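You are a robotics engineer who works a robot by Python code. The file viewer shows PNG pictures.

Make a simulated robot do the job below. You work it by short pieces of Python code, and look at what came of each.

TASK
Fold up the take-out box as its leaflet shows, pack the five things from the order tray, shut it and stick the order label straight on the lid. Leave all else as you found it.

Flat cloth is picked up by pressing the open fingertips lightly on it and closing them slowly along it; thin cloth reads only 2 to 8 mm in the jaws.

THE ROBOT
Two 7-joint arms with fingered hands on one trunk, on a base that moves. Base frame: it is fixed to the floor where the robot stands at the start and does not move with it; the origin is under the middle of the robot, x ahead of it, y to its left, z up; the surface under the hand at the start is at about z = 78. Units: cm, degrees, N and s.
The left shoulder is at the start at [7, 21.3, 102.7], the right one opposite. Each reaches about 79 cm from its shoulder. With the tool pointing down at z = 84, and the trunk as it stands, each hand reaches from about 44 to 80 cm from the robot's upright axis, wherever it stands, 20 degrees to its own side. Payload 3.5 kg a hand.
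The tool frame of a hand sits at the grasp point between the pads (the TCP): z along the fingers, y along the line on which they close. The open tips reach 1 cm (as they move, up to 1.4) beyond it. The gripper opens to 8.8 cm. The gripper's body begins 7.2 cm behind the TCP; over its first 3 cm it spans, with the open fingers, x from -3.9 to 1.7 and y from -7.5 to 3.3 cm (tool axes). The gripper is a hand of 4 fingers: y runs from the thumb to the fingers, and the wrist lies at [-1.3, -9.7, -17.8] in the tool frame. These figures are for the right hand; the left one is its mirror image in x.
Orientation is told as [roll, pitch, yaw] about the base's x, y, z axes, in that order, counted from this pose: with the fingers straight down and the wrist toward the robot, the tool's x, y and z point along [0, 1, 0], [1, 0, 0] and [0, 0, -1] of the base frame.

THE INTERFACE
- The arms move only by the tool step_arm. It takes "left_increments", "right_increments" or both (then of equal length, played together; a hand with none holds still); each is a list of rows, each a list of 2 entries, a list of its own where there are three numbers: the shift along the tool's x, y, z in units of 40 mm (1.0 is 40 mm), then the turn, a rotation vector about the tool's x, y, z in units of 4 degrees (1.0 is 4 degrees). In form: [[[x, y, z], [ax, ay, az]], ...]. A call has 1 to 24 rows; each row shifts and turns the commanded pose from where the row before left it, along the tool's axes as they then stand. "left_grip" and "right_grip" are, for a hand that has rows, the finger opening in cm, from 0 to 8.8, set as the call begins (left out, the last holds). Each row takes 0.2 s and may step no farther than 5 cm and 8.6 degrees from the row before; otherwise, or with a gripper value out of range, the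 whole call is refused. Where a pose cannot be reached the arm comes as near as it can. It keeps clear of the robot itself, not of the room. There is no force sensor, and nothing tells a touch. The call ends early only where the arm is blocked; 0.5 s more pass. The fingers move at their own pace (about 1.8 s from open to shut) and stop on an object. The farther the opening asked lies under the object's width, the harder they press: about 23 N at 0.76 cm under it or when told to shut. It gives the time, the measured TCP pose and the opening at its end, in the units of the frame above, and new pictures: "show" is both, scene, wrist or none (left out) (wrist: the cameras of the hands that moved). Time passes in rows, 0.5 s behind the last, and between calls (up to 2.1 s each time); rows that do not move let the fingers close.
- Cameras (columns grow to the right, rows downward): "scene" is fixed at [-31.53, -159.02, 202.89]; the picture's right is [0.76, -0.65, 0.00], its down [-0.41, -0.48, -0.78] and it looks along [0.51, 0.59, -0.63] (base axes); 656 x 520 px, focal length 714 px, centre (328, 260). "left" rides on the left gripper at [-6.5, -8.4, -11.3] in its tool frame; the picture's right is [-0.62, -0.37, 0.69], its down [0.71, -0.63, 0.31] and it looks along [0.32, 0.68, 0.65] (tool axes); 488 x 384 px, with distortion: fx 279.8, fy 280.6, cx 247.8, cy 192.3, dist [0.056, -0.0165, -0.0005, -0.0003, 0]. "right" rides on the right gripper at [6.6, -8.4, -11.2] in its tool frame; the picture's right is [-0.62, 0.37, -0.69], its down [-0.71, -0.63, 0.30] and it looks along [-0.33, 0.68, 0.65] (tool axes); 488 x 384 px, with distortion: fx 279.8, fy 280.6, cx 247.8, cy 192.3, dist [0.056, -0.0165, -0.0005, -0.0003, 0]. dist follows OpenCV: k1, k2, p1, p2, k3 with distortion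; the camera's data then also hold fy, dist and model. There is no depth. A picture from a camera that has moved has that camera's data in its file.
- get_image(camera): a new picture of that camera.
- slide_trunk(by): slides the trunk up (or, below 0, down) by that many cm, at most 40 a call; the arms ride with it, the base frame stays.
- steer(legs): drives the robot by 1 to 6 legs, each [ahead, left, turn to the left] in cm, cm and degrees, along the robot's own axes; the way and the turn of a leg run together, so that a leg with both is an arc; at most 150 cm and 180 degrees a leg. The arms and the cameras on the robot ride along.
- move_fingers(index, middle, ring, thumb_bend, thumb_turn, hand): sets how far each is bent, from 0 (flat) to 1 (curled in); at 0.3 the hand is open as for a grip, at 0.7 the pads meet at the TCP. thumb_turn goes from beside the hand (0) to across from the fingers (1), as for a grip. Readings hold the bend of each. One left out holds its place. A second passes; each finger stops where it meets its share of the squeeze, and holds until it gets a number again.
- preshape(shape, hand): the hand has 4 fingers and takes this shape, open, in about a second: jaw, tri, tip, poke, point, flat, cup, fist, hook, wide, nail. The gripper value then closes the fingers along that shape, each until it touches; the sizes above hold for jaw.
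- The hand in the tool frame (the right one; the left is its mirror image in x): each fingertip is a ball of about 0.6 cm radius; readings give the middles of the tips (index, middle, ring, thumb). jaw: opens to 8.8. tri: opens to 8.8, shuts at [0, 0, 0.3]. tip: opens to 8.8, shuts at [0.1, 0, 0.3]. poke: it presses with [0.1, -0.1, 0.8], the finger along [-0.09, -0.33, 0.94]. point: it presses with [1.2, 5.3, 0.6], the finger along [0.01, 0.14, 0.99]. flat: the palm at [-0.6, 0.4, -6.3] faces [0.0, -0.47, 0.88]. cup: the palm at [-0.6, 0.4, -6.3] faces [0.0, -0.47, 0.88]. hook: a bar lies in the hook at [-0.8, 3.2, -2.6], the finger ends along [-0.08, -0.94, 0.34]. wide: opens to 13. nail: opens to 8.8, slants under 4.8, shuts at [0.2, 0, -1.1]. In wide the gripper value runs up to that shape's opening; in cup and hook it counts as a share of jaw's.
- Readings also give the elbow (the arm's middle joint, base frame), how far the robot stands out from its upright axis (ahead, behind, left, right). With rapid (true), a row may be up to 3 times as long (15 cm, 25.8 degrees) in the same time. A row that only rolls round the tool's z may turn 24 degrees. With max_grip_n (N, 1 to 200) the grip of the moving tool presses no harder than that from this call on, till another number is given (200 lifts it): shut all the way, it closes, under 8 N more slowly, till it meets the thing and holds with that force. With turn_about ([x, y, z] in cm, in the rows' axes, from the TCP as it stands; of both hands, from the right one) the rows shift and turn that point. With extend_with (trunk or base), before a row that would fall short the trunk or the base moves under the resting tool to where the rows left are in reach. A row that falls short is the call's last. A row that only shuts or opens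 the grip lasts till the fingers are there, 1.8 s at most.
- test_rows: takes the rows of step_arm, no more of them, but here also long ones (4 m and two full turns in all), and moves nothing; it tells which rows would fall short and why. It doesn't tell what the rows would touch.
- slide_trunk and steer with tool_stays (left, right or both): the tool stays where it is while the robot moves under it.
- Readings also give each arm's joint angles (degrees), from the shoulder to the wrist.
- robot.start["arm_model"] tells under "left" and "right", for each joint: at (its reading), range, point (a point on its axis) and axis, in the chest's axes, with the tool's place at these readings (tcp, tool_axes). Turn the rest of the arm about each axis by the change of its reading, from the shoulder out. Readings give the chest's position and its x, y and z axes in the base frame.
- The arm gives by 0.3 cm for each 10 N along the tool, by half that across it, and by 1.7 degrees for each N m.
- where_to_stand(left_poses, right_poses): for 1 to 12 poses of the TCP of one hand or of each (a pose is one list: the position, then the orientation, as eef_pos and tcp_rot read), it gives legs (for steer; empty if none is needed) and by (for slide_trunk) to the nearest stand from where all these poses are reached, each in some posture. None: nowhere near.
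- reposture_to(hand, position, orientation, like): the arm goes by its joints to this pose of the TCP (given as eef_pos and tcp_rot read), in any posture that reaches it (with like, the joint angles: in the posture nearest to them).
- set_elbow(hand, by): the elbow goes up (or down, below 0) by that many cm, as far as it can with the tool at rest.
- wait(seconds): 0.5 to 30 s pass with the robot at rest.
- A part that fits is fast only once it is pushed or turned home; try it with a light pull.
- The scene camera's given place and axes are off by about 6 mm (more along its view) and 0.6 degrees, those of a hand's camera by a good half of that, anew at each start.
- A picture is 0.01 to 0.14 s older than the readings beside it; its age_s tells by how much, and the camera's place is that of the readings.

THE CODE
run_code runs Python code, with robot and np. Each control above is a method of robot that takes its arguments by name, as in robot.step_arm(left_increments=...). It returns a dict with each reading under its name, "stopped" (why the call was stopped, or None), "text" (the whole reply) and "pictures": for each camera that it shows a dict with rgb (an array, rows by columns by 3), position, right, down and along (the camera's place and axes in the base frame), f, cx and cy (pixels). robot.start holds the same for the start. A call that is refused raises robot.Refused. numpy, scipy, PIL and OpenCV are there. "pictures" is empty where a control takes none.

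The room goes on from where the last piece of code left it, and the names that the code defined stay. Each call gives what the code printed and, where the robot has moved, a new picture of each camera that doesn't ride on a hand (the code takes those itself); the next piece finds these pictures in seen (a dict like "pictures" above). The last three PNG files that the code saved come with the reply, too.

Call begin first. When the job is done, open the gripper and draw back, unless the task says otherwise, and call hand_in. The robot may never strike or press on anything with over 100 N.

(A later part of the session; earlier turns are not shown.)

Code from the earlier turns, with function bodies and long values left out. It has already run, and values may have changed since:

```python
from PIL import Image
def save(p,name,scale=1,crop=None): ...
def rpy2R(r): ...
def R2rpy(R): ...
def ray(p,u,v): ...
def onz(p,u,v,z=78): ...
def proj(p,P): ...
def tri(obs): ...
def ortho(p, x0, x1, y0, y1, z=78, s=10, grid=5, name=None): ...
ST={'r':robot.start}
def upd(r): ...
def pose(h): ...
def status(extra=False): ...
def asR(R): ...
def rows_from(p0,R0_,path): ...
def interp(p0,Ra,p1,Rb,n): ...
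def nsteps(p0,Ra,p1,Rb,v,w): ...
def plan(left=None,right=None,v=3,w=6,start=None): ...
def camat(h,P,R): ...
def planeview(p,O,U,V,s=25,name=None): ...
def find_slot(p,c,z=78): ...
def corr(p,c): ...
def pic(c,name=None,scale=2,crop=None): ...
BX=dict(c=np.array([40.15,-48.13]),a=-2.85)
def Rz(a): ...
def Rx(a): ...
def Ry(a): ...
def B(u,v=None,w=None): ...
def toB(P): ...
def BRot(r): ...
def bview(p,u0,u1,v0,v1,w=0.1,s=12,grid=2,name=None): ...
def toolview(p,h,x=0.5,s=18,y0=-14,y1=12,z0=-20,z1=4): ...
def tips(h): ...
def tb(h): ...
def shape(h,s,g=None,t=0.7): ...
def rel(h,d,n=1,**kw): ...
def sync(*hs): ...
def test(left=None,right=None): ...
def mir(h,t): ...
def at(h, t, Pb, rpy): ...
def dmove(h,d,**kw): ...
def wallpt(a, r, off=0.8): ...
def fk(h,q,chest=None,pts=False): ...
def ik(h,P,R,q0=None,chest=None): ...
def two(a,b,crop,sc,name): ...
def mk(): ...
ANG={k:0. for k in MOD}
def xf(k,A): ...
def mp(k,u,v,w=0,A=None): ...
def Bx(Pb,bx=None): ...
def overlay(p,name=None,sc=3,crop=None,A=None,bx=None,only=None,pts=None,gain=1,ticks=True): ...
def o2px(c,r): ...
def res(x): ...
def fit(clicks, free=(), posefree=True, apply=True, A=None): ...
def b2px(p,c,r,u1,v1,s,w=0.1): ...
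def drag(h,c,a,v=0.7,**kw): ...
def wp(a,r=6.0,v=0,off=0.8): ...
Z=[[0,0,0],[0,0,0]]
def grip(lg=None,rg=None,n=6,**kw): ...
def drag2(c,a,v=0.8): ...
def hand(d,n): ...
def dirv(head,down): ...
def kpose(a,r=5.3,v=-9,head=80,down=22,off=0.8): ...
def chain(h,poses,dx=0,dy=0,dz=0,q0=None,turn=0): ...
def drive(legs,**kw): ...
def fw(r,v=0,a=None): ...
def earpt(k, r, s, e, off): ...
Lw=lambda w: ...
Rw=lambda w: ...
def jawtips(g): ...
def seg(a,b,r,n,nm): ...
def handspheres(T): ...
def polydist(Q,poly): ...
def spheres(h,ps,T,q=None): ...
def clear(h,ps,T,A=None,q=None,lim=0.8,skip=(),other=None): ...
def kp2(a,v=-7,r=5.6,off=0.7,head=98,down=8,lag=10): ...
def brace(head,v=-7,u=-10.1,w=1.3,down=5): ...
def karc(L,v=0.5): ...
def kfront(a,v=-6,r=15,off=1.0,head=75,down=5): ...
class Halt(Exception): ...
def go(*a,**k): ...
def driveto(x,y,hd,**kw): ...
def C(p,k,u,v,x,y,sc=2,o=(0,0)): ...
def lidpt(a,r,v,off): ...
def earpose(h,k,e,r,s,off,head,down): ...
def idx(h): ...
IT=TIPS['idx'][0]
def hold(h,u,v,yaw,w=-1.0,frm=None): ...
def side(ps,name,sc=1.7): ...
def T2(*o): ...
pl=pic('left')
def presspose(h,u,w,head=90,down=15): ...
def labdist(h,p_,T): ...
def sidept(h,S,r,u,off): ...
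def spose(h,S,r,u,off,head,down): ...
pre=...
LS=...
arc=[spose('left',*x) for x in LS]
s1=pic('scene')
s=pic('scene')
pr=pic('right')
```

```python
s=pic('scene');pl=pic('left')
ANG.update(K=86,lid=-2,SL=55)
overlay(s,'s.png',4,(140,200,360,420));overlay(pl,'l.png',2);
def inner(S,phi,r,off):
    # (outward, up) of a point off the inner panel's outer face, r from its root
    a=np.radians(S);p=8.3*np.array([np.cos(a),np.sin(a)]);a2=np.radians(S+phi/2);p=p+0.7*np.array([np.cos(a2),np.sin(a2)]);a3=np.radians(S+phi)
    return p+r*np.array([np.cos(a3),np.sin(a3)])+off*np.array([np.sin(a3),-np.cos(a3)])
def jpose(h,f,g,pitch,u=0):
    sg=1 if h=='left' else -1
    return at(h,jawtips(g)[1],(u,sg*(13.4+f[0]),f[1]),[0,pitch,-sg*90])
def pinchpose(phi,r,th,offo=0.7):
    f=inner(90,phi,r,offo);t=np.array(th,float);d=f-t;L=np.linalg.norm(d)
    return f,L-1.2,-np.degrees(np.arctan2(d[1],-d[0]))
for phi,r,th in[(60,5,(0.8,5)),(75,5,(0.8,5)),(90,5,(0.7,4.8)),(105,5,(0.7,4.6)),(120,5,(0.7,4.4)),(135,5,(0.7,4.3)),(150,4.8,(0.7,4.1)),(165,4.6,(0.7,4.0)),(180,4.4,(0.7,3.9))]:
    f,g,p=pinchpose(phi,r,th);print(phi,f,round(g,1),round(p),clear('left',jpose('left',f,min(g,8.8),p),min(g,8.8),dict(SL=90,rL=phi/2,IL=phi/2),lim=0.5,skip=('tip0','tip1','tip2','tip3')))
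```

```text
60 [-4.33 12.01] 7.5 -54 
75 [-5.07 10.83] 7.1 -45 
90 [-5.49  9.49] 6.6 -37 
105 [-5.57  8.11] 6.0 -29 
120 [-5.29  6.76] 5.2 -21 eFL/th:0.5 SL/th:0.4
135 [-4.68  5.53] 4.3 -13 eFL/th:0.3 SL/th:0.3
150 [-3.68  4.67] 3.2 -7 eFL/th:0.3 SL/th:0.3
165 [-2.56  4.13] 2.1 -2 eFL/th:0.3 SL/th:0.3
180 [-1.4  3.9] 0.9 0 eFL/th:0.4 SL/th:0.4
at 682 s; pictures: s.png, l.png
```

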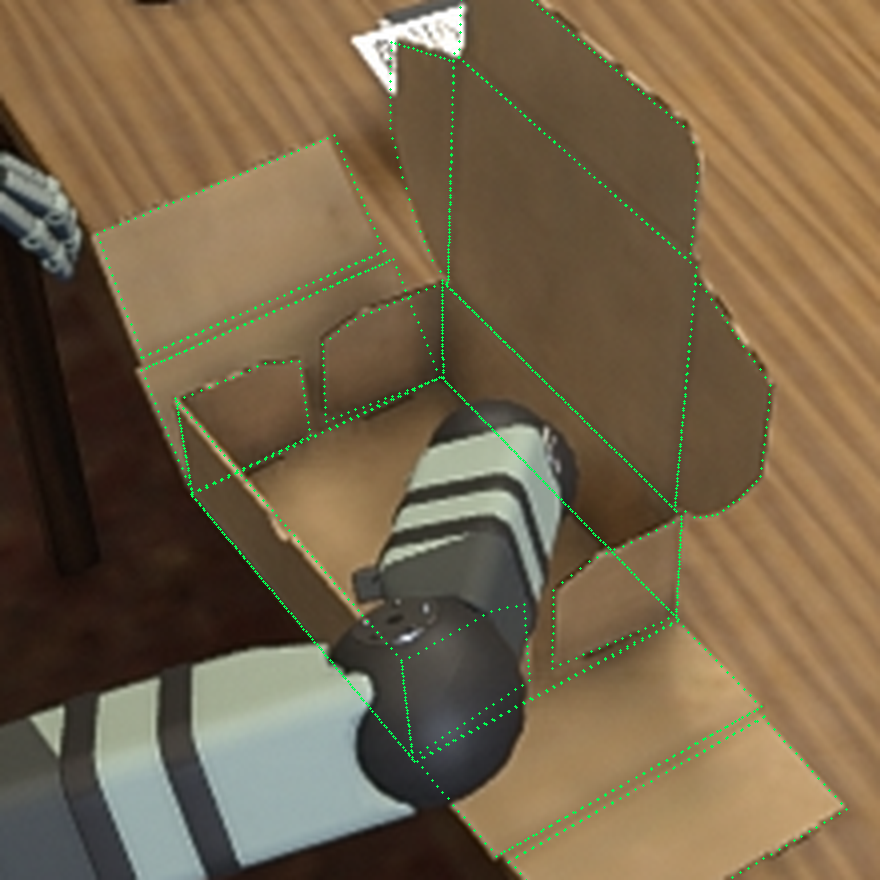

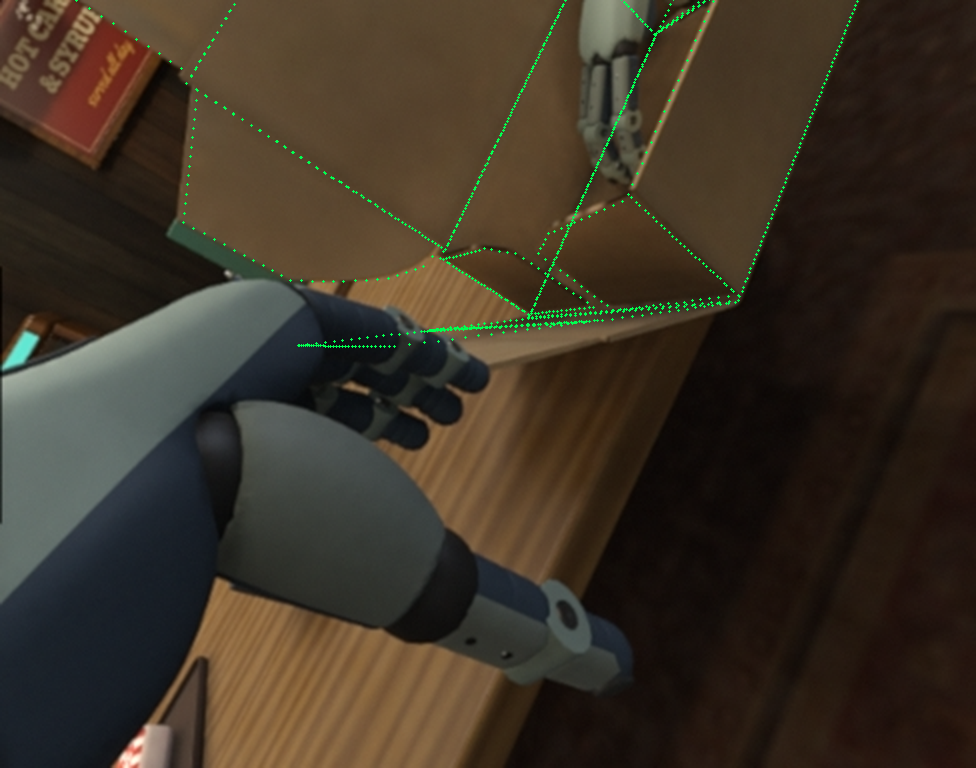

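```python
ANG.update(SL=51)
def jpose(h,f,g,pitch,u=0,yaw=90):
    sg=1 if h=='left' else -1
    return at(h,jawtips(g)[1],(u,sg*(13.4+f[0]),f[1]),[0,pitch,-sg*yaw])
def rollpath1(h):
    L=[((13,7.5),-30,72),((9.3,9.6),-32,75),((6,12.2),-35,80),((2.5,13.6),-38,85)]
    L+=[(inner(90,phi,5.2,0.7),-40,yw) for phi,yw in((25,88),(40,90),(55,90),(70,90))]+[(inner(90,82,5.1,0.7),-39,90),(inner(90,92,5,0.7),-36,90)]
    return [jpose(h,f,6.7,p,0,yw) for f,p,yw in L]
RP=rollpath1('left');fin=jpose('left',(-1.4,3.9),0.9,0)
print(clear('left',RP[0],6.7,lim=1.5),'|',clear('left',RP[1],6.7))
X,Y,Hd=ST['r']['robot x, y, heading']
for u,v,hd in((-52,0,0),(-45,6,-8),(-42,10,-12)):
    P=B(u,v,0);a=(P[0]-X,P[1]-Y,0);tn=BX['a']+hd-Hd
    print(u,v,hd,chain('left',[RP[0],RP[3],RP[-1],fin],*a,q0=[125,60,50,90,40,-50,-110],turn=tn),'\n   ',chain('right',[pose('right')],*a,turn=tn))
```

```text
| IL/f1:-0.9 IL/f0:-0.8 IL/f2:-0.6 IL/tip0:0.2 IL/tip1:0.5 IL/tip2:0.7
-52 0 0 [([110, 72, 55, 86, 16, -56, -113], np.float64(0.0), 58), ([103, 62, 66, 86, 7, -60, -103], np.float64(0.0), 55), ([98, 51, 66, 86, 4, -54, -104], np.float64(0.0), 58), ([119, 35, 49, 89, 28, -43, -108], np.float64(0.0), 51)] 
    [([104, 27, 65, 89, 32, -18, -93], np.float64(0.0), 50)]
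-45 6 -8 [([123, 101, 57, 114, 38, -40, -120], np.float64(0.0), 30), ([116, 84, 58, 116, 15, -43, -105], np.float64(0.0), 28), ([106, 68, 59, 115, 5, -34, -104], np.float64(0.0), 29), ([123, 50, 54, 116, 35, -24, -98], np.float64(0.0), 28)] 
    [([106, 32, 65, 103, 32, -16, -95], np.float64(0.0), 41)]
-42 10 -12 [([120, 112, 63, 127, 42, -33, -117], np.float64(0.0), 17), ([117, 92, 60, 128, 18, -34, -103], np.float64(0.0), 16), ([106, 73, 59, 125, 5, -24, -104], np.float64(0.0), 19), ([123, 53, 58, 125, 37, -16, -90], np.float64(0.0), 19)] 
    [([107, 35, 64, 107, 32, -17, -98], np.float64(0.0), 37)]
at 682 s; pictures: none, as the robot has not moved
```

```python
ap=[(B(-13,33,13),BRot([0,-15,-45])),jpose('left',(17,9),6.7,-28,-4,68),RP[0]]
if test(left=ap+RP[1:]+[fin]):
    go(left=ap,lg=6.7,v=2);print(tb('left'),ST['r']['left_elbow'])
    overlay(pic('left'),'l.png',1.6);
```

```text
every row is in reach
left B [-1.8  29.74  5.9 ] [ -0.2 -30.1 -71.6] err [ 0.18  0.14 -0.04] 0.4 op 6.9 J [124, 47, -6, 79, -67, -44, -65]
[[-1.23 26.29  7.49]
 [ 0.15 26.66  7.52]
 [ 1.49 27.19  7.92]
 [-2.89 32.86  3.63]] [8.83, -8.24, 110.54]
at 685 s; pictures: scene, l.png
```

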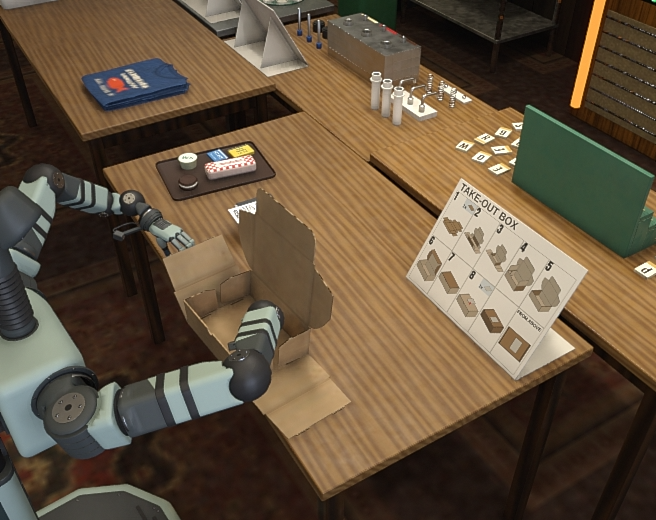

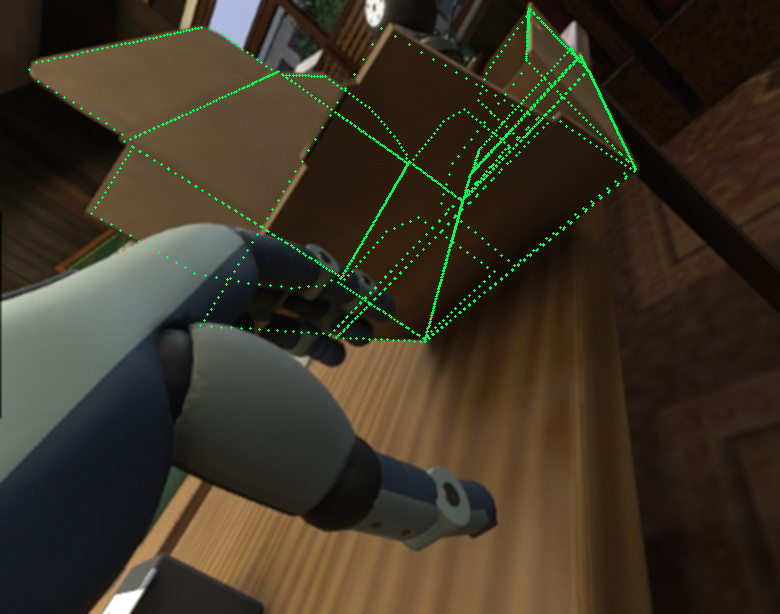

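```python
go(left=RP[1:7],v=0.7,w=3,touch=True);print(tb('left'));s1=pic('scene');p1=pic('left')
go(left=RP[7:],v=0.5,w=3,touch=True);print(tb('left'));s=pic('scene');pl=pic('left')
A1=dict(ANG,SL=90,rL=27,IL=27);A2=dict(ANG,SL=90,rL=46,IL=46)
Image.fromarray(np.hstack([overlay(q,None,4.5,(150,220,330,400),A=a) for q,a in((s1,A1),(s,A2))])).save('s.png')
Image.fromarray(np.hstack([overlay(q,None,1.6,A=a) for q,a in((p1,A1),(pl,A2))])).save('l.png')
```

```text
left B [-0.93 12.4  10.37] [ -0.1 -40.3 -89.7] err [-0.03 -0.15  0.07] 0.4 op 6.73 J [114, 34, 16, 78, -69, -43, -61]
[[-1.48  9.15 12.68]
 [-0.07  9.27 12.54]
 [ 1.41  9.37 12.98]
 [-0.99 15.25  7.55]]
left B [-1.11 11.18  7.56] [ -0.1 -35.9 -89.9] err [-0.21 -0.17  0.19] 0.2 op 6.86 J [114, 30, 12, 80, -66, -40, -65]
[[-1.6   7.87  9.61]
 [-0.09  7.72  9.72]
 [ 1.21  7.95  9.92]
 [-1.11 14.02  5.21]]
at 694 s; pictures: scene, s.png, l.png
```

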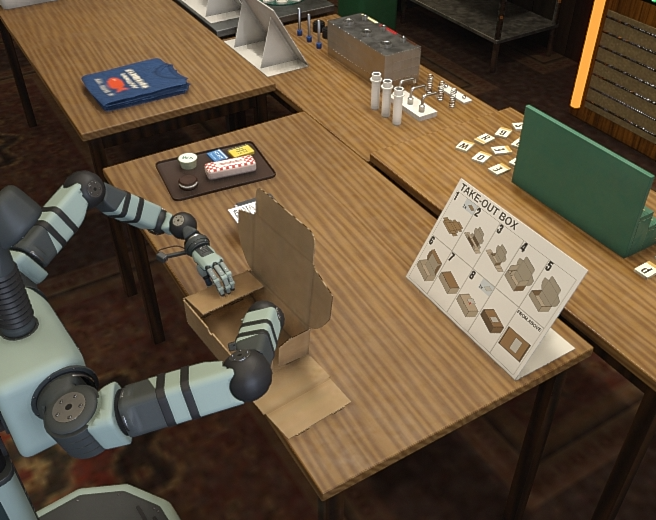

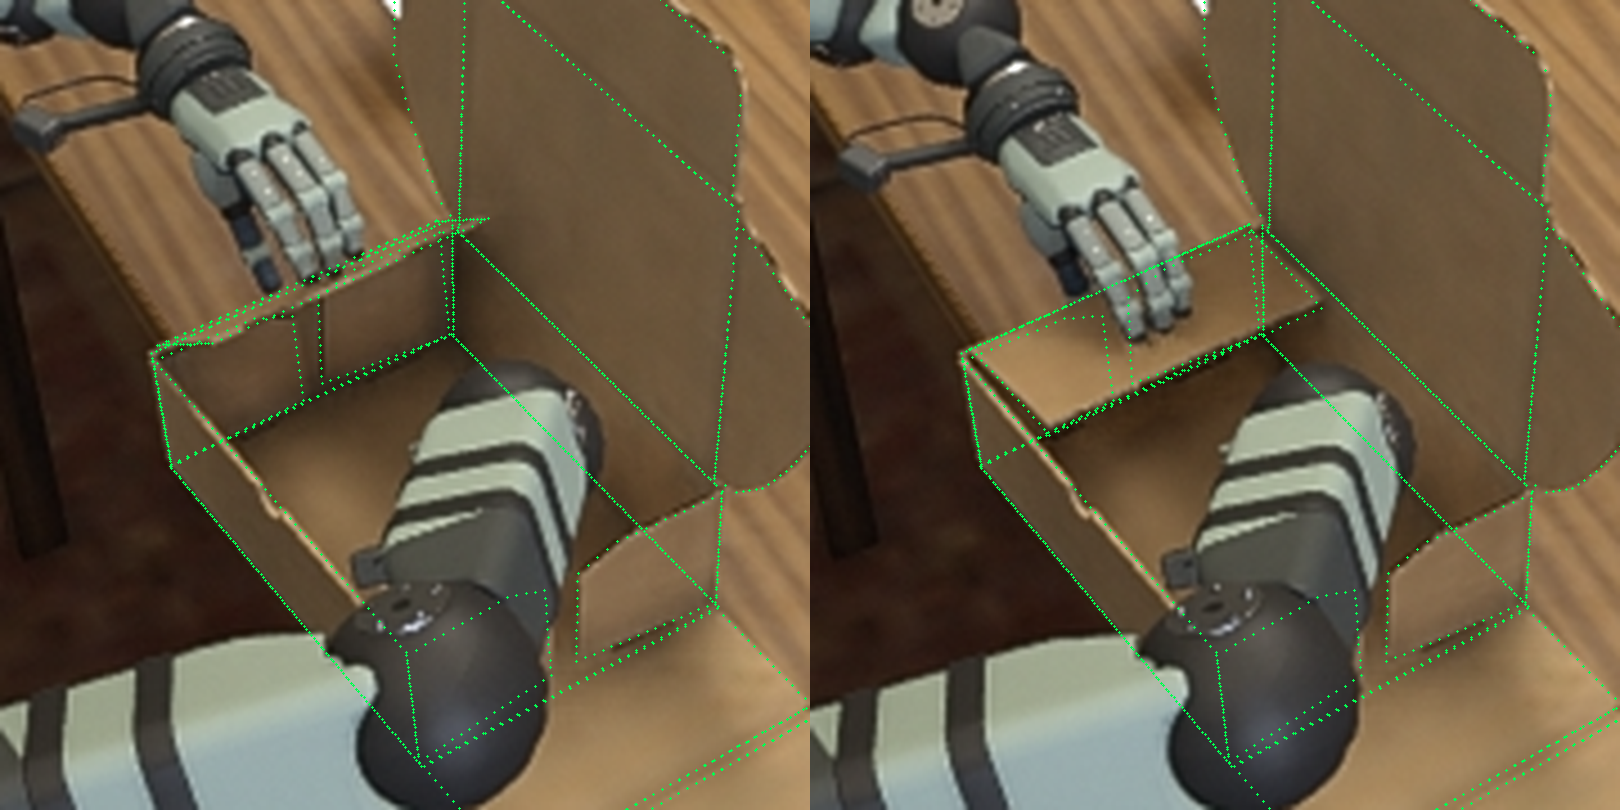

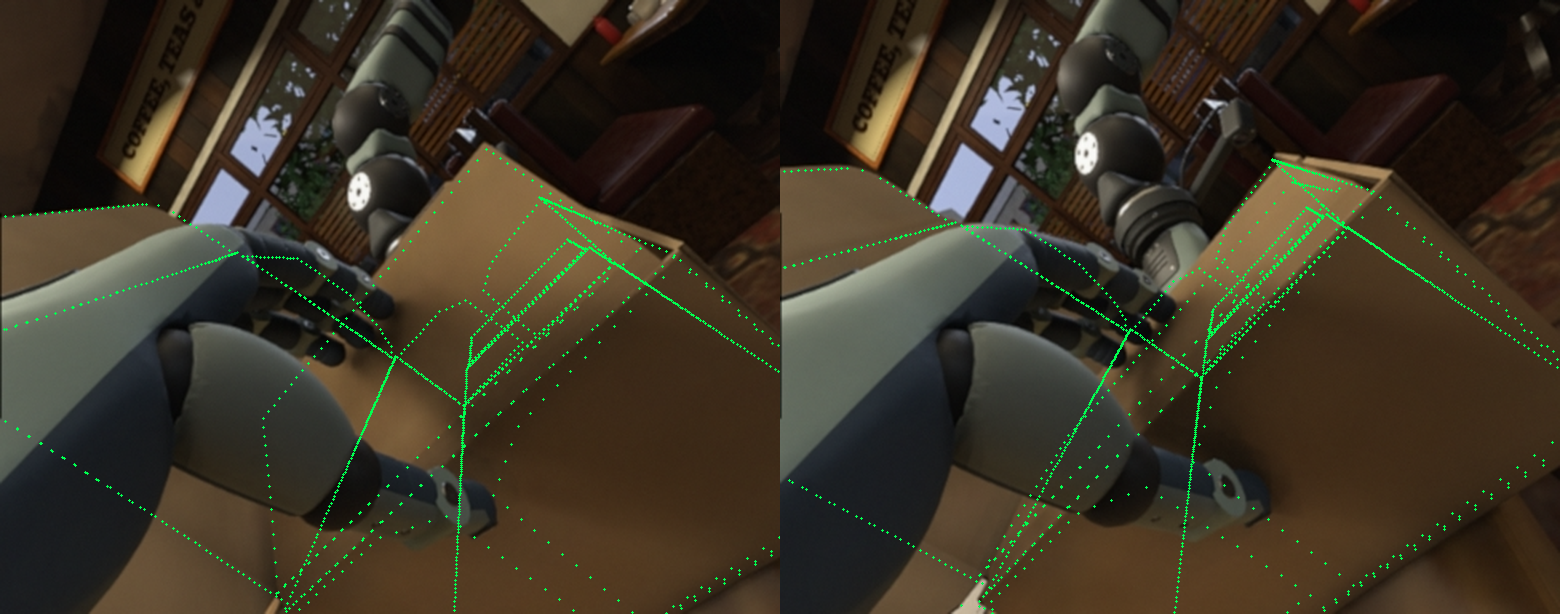

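```python
STEPS=[(105,5,(0.75,4.7)),(120,5,(0.75,4.5)),(135,5,(0.75,4.3)),(150,4.8,(0.75,4.1)),(165,4.7,(0.75,3.9)),(178,4.6,(0.75,3.7))]
def rollsteps(h,L):
    for phi,r_,th in L:
        f,g,p=pinchpose(phi,r_,th);g=round(float(g),2)
        go(**{h:jpose(h,f,g,p)},v=0.4,w=3,touch=True,quiet=True)
        r=upd(robot.step_arm(**{h+'_increments':[Z]*2,h+'_grip':g},max_grip_n=15))
        print(phi,g,r[h+'_opening'],tb(h)[[1,3]].ravel(),r['stopped'])
rollsteps('left',STEPS[:4])
s=pic('scene');pl=pic('left');pr=pic('right');A2=dict(ANG,SL=90,rL=75,IL=75)
overlay(s,'s.png',5,(150,220,330,400),A=A2)
Image.fromarray(np.hstack([overlay(q,None,1.6,A=A2) for q in(pl,pr)])).save('l.png')
```

```text
105 5.98 5.72 [ 0.01  7.83  8.23 -1.01 14.03  5.05] None
120 5.24 5.25 [-0.11  7.99  7.09 -1.04 13.99  4.95] None
135 4.36 4.57 [-0.27  8.38  5.77 -1.1  14.1   4.67] None
150 3.27 3.85 [-0.19  9.07  4.91 -1.08 14.01  4.38] None
at 704 s; pictures: scene, s.png, l.png
```

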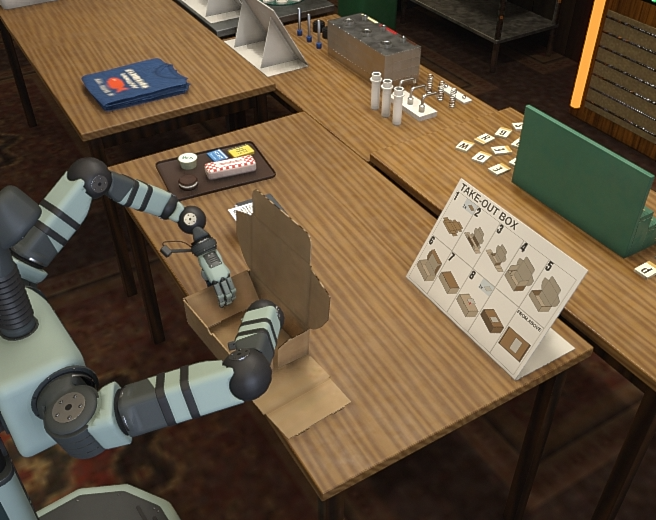

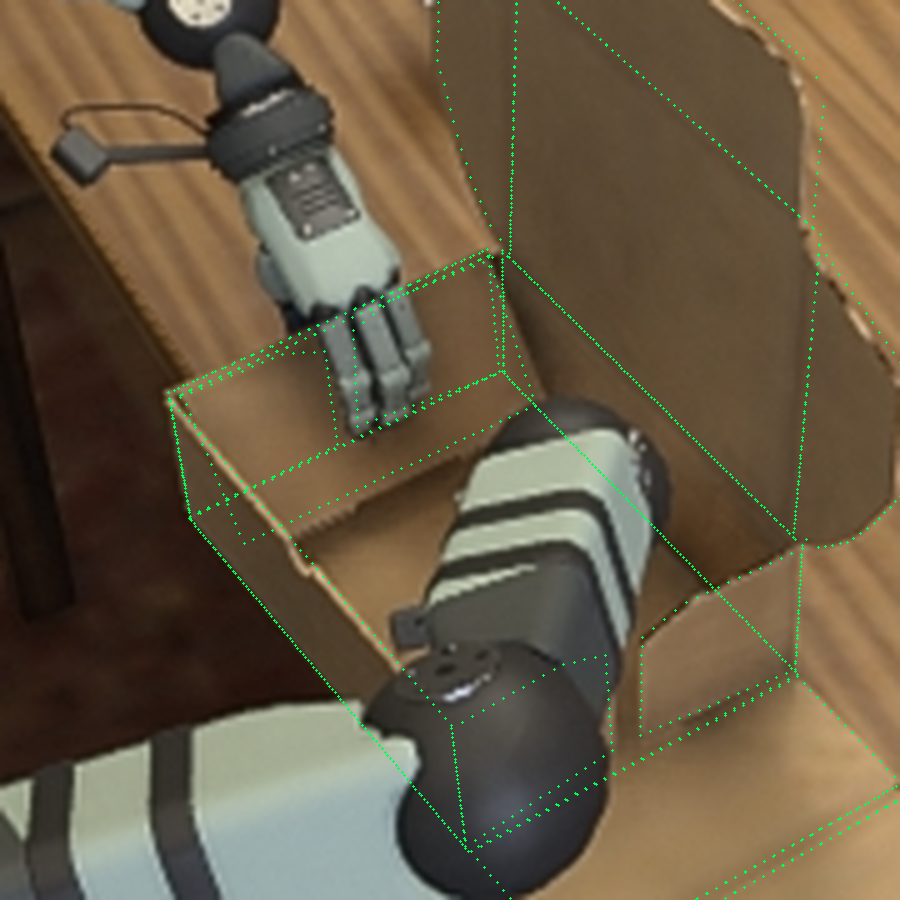

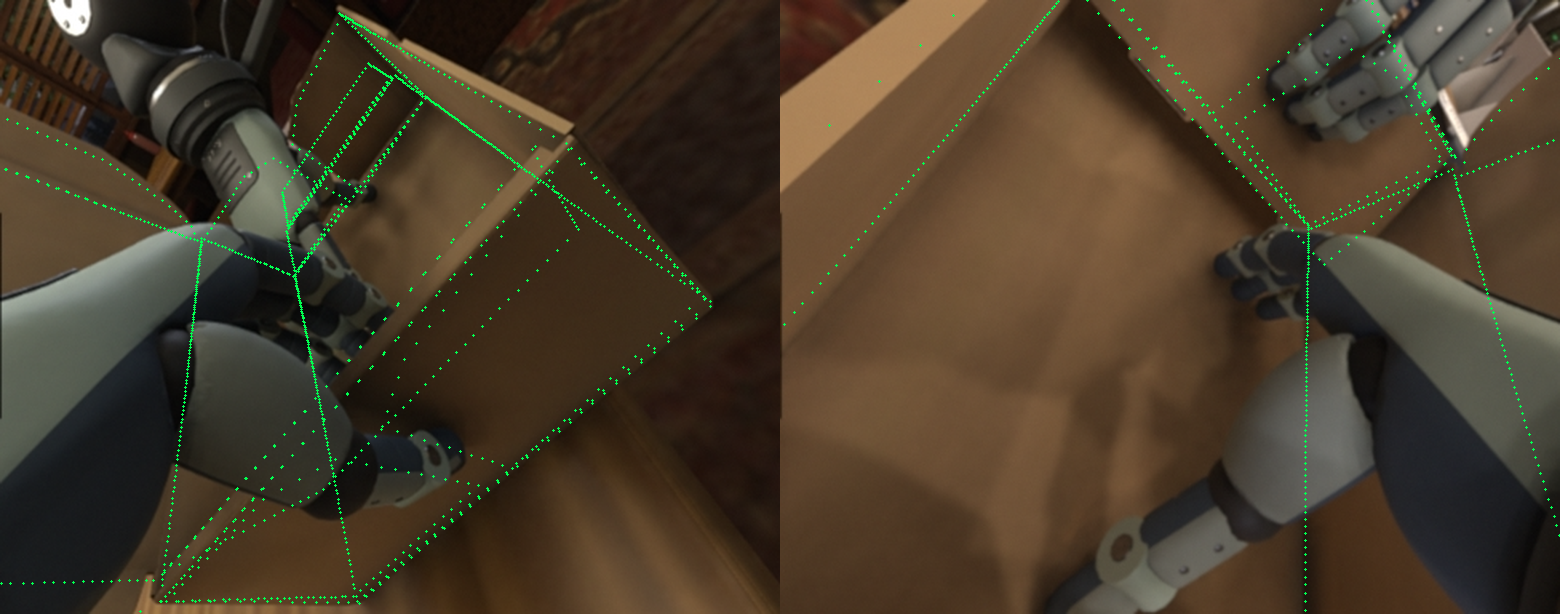

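```python
r=upd(robot.wait(seconds=1));print(r['left_opening'])
rollsteps('left',STEPS[4:]);r=upd(robot.wait(seconds=1));print(r['left_opening'],tb('left'))
s=pic('scene');pl=pic('left');pr=pic('right');A2=dict(ANG,SL=90,rL=90,IL=90,K=89)
overlay(s,'s.png',5,(150,220,330,400),A=A2)
Image.fromarray(np.hstack([overlay(q,None,1.6,A=A2) for q in(pl,pr)])).save('l.png')
```

```text
3.22
165 2.14 2.43 [-0.22 10.95  4.35 -1.03 14.03  4.37] None
178 1.11 2.3 [-0.17 10.91  4.19 -1.07 14.02  4.17] None
2.3 [[-1.55 10.92  4.27]
 [-0.18 10.9   4.19]
 [ 1.26 10.99  4.42]
 [-1.   13.96  4.29]]
at 710 s; pictures: scene, s.png, l.png
```

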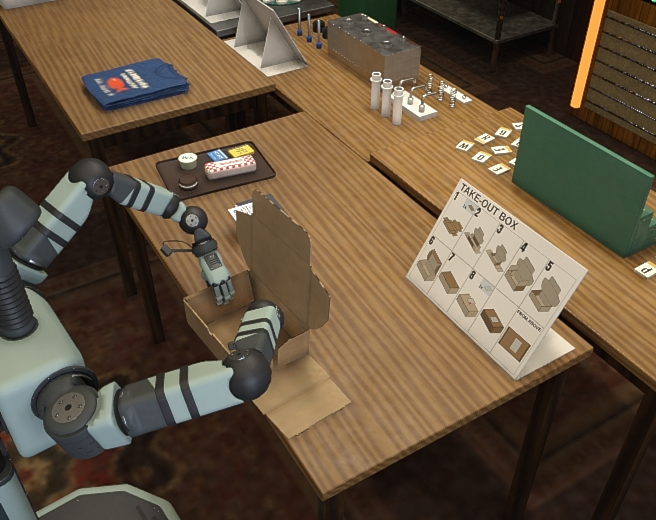

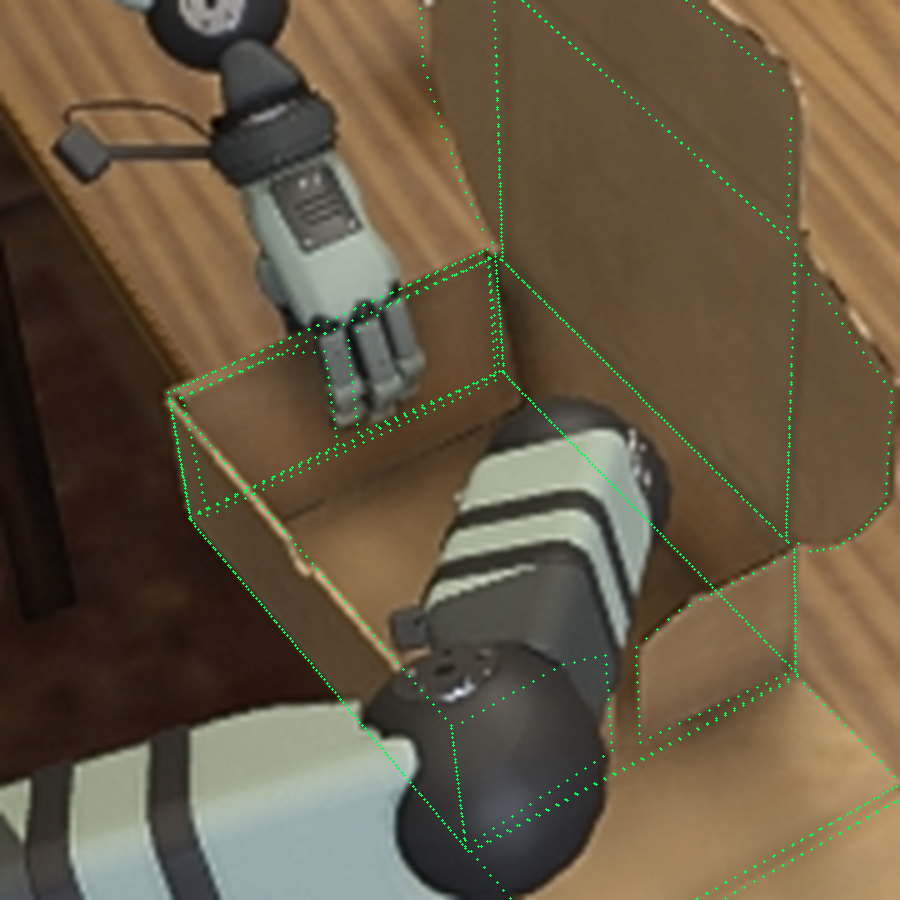

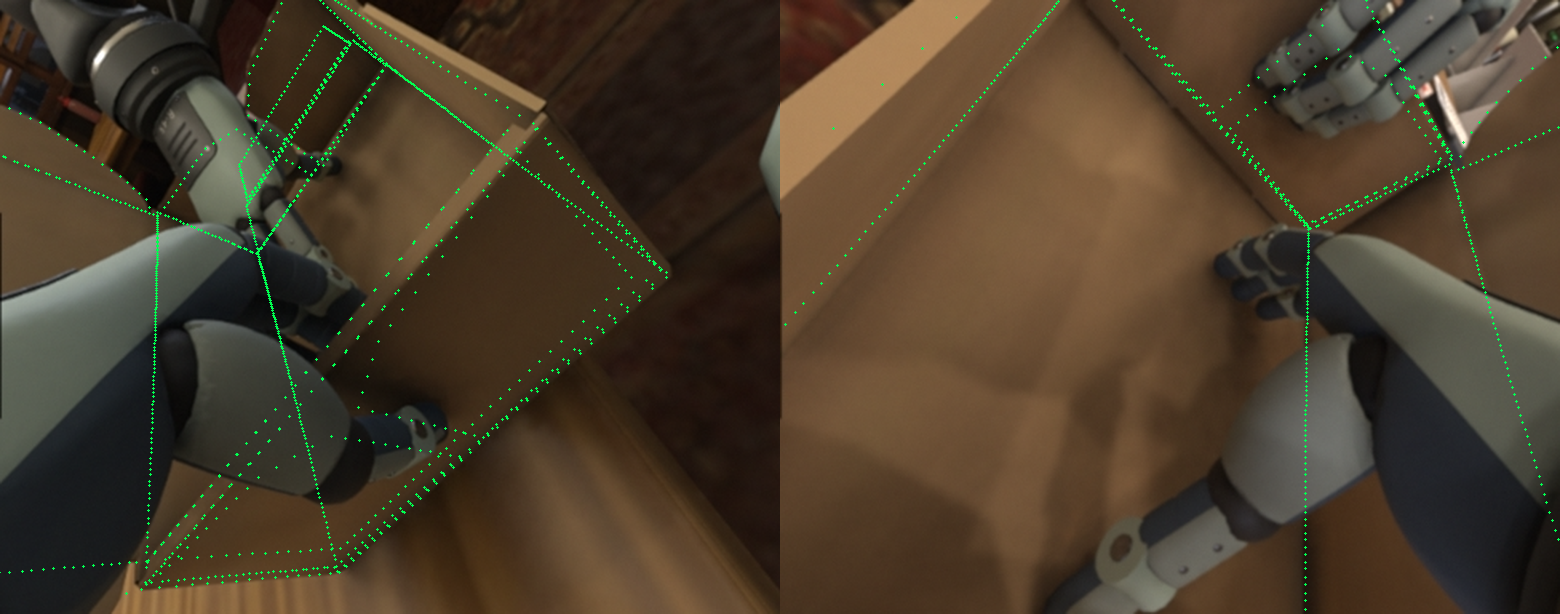

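```python
grip(lg=3.2,n=2)
go(left=(B(-0.9,12.3,3.0),BRot([0,0,-90])),v=0.4,touch=True);print(tb('left'))
grip(lg=0,n=6,max_grip_n=200);print(tb('left'))
go(left=(B(-0.9,12.8,3.0),BRot([0,0,-90])),v=0.2,touch=True);r=upd(robot.wait(seconds=1));print(r['left_opening'],tb('left'))
s=pic('scene');pl=pic('left');pr=pic('right')
overlay(s,'s.png',5,(150,220,330,400),A=A2)
Image.fromarray(np.hstack([overlay(q,None,1.6,A=A2) for q in(pl,pr)])).save('l.png')
```

```text
open 3.2 12.26 None
left B [-1.18 12.19  2.91] [ -0.3  -0.4 -89.9] err [-0.28 -0.11 -0.09] 0.5 op 3.18 J [129, 6, -4, 88, -46, -35, -68]
[[-1.67 10.1   2.71]
 [-0.21  9.95  2.68]
 [ 1.1  10.05  2.93]
 [-1.16 14.08  2.68]]
open 2.17 12.06 None
[[-1.5  10.78  2.67]
 [-0.18 10.66  2.72]
 [ 1.3  10.71  3.02]
 [-1.12 13.95  2.87]]
left B [-1.12 12.6   3.  ] [ -0.1  -0.1 -90.2] err [-0.22 -0.2   0.  ] 0.2 op 2.13 J [129, 6, -4, 88, -46, -35, -68]
2.12 [[-1.63 11.01  2.72]
 [-0.25 10.92  2.69]
 [ 1.12 10.89  2.98]
 [-1.14 13.99  2.87]]
at 718 s; pictures: scene, s.png, l.png
```

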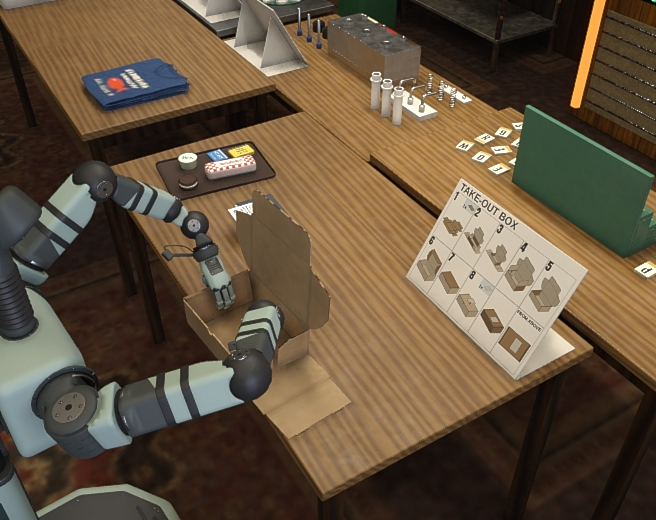

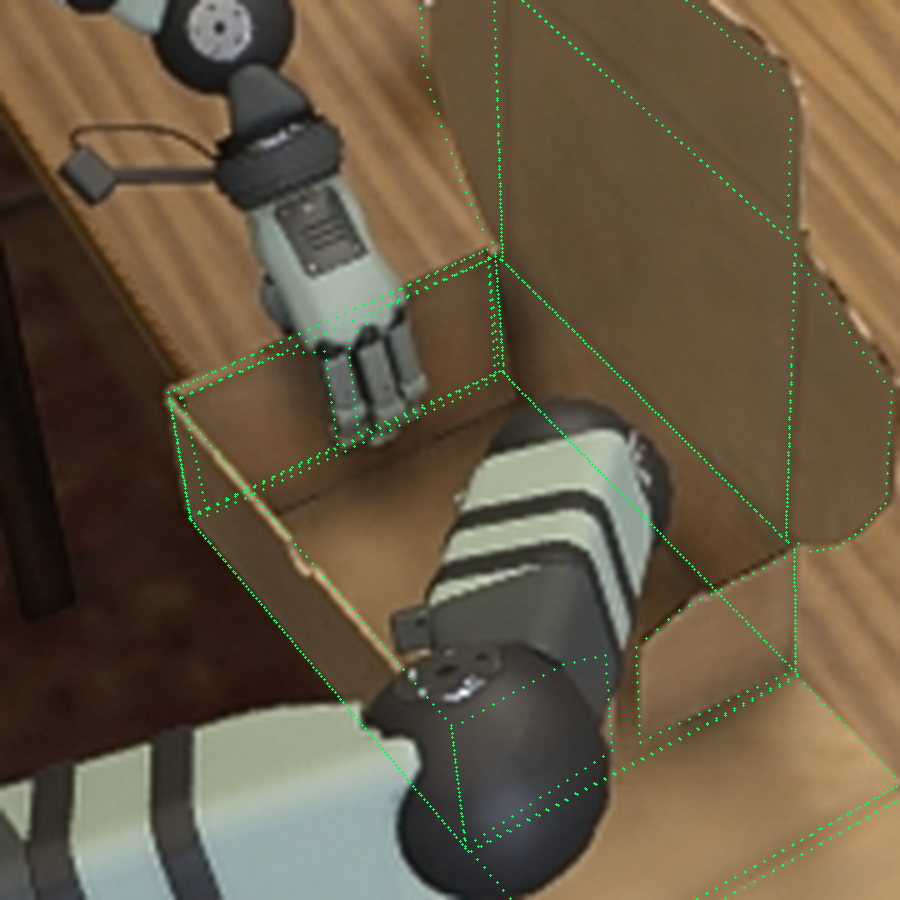

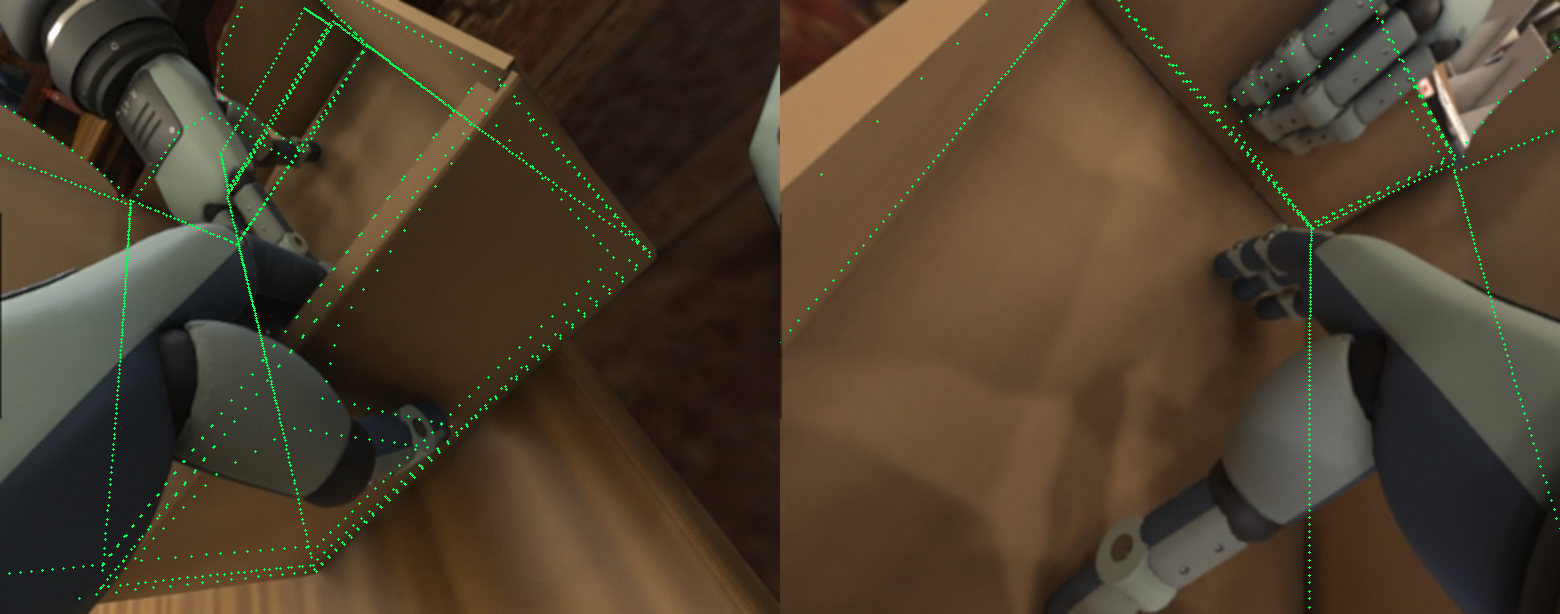

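```python
for pit,w in((-5,3.1),(-10,3.3),(-15,3.5)):
    go(left=(B(-0.9,12.8,w),BRot([0,pit,-90])),v=0.2,w=1.5,touch=True);r=upd(robot.wait(seconds=0.5));print(r['left_opening'],tb('left')[[1,3]].ravel())
s=pic('scene');pl=pic('left');pr=pic('right')
overlay(s,'s.png',5,(150,220,330,400),A=A2)
side([pl,pr],'l.png',1.7)
```

```text
left B [-1.1  12.81  2.91] [ -0.5  -4.8 -90.1] err [-0.2   0.01 -0.19] 0.5 op 1.78 J [127, 10, -3, 87, -49, -36, -69]
1.75 [-0.19 11.29  2.72 -1.26 13.88  2.68]
left B [-1.01 13.    2.98] [ -0.6  -9.6 -89.9] err [-0.11  0.2  -0.32] 0.7 op 1.56 J [125, 14, -2, 86, -52, -36, -69]
1.55 [-0.05 11.68  2.92 -1.08 13.9   2.77]
left B [-0.9  13.02  3.01] [ -0.7 -14.4 -89.6] err [-0.    0.22 -0.49] 0.9 op 1.56 J [123, 17, 0, 85, -54, -37, -70]
1.55 [-0.06 11.81  3.11 -0.92 13.88  2.71]
at 723 s; pictures: scene, s.png, l.png
```

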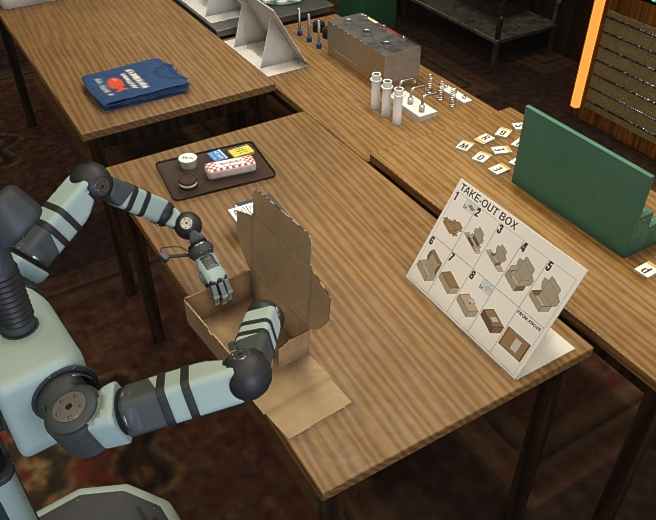

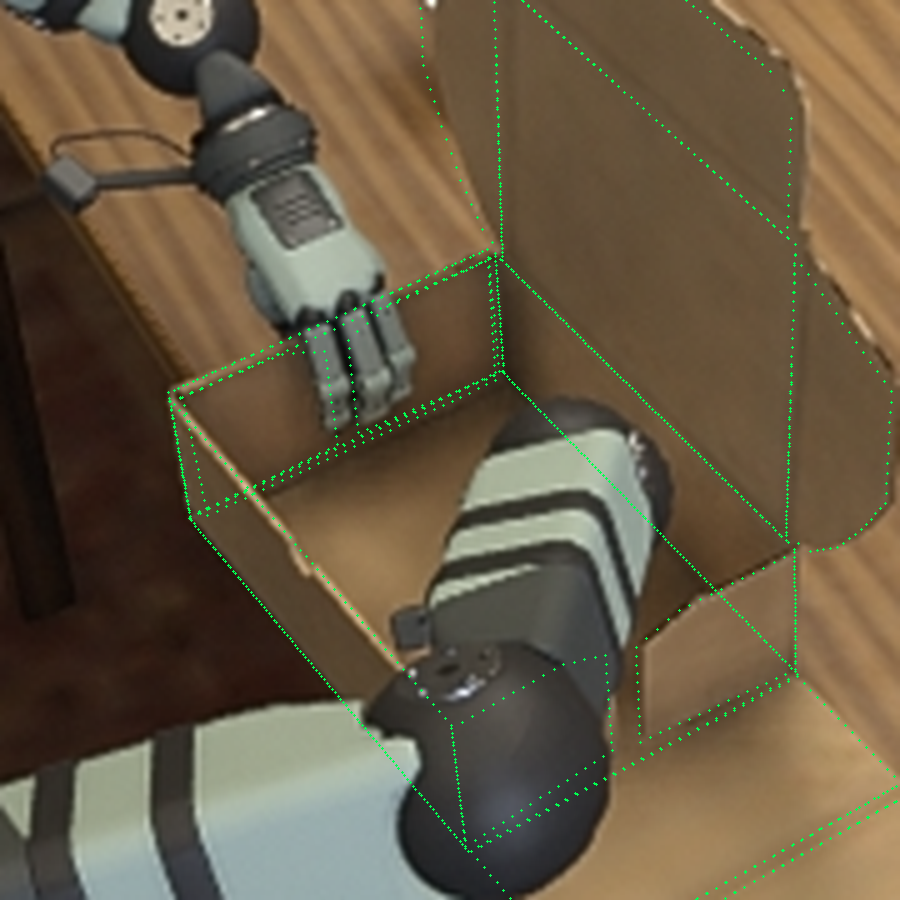

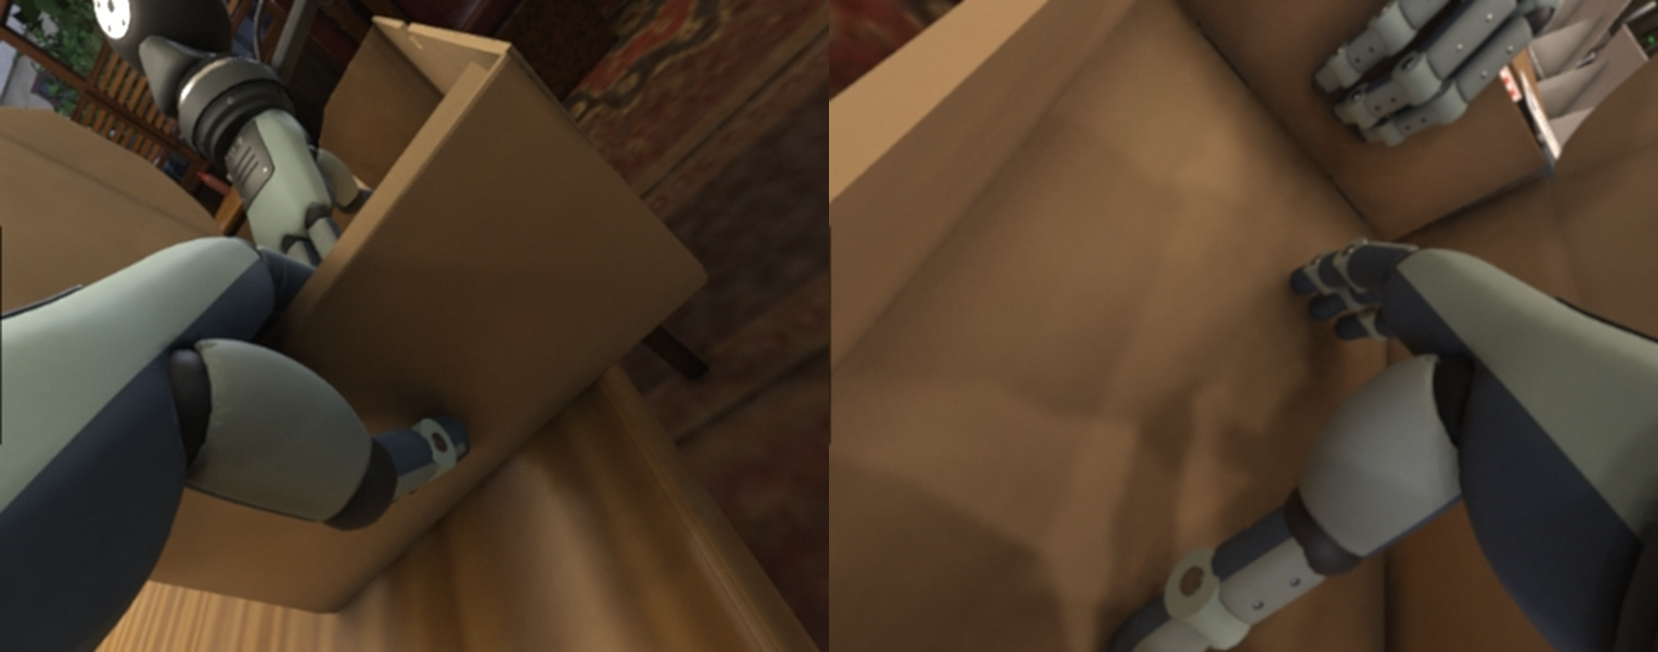

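```python
go(left=(B(-0.9,13.0,3.0),BRot([0,-5,-90])),v=0.2,w=1.5,touch=True);r=upd(robot.wait(seconds=0.5));print(r['left_opening'],tb('left').ravel(),r['left_bend'])
p1=pic('right')
grip(lg=3.0,n=3);print(tb('left').ravel())
go(left=(B(-0.9,13.0,12),BRot([0,-5,-90])),v=1.2)
s=pic('scene');pl=pic('left');pr=pic('right')
overlay(s,'s.png',5,(150,220,330,400),A=A2,only=['floor','F'])
Image.fromarray(np.hstack([overlay(q,None,3.5,(180,0,440,180),A=A2,only=['floor'],gain=1.7) for q in(p1,pr)])).save('r.png')
overlay(pl,'l.png',2,A=A2,only=['floor'],gain=1.3);
```

```text
left B [-0.95 13.04  2.94] [ -0.4  -5.2 -90.1] err [-0.05  0.04 -0.06] 0.5 op 1.25 J [126, 11, -3, 86, -49, -36, -69]
1.24 [-1.53 12.05  2.93 -0.06 11.98  2.8   1.33 12.03  3.09 -0.95 13.91  2.71] [0.7, 0.68, 0.67, 0.65, 1.0]
open 3.04 12.09 None
[-1.5  10.85  2.74 -0.08 10.8   2.79  1.28 10.87  3.07 -0.93 15.02  2.5 ]
left B [-0.94 12.95 11.89] [ -0.5  -5.2 -90.2] err [-0.04 -0.05 -0.11] 0.6 op 3.04 J [137, 13, -1, 86, -51, -46, -60]
at 729 s; pictures: scene, s.png, r.png, l.png
```

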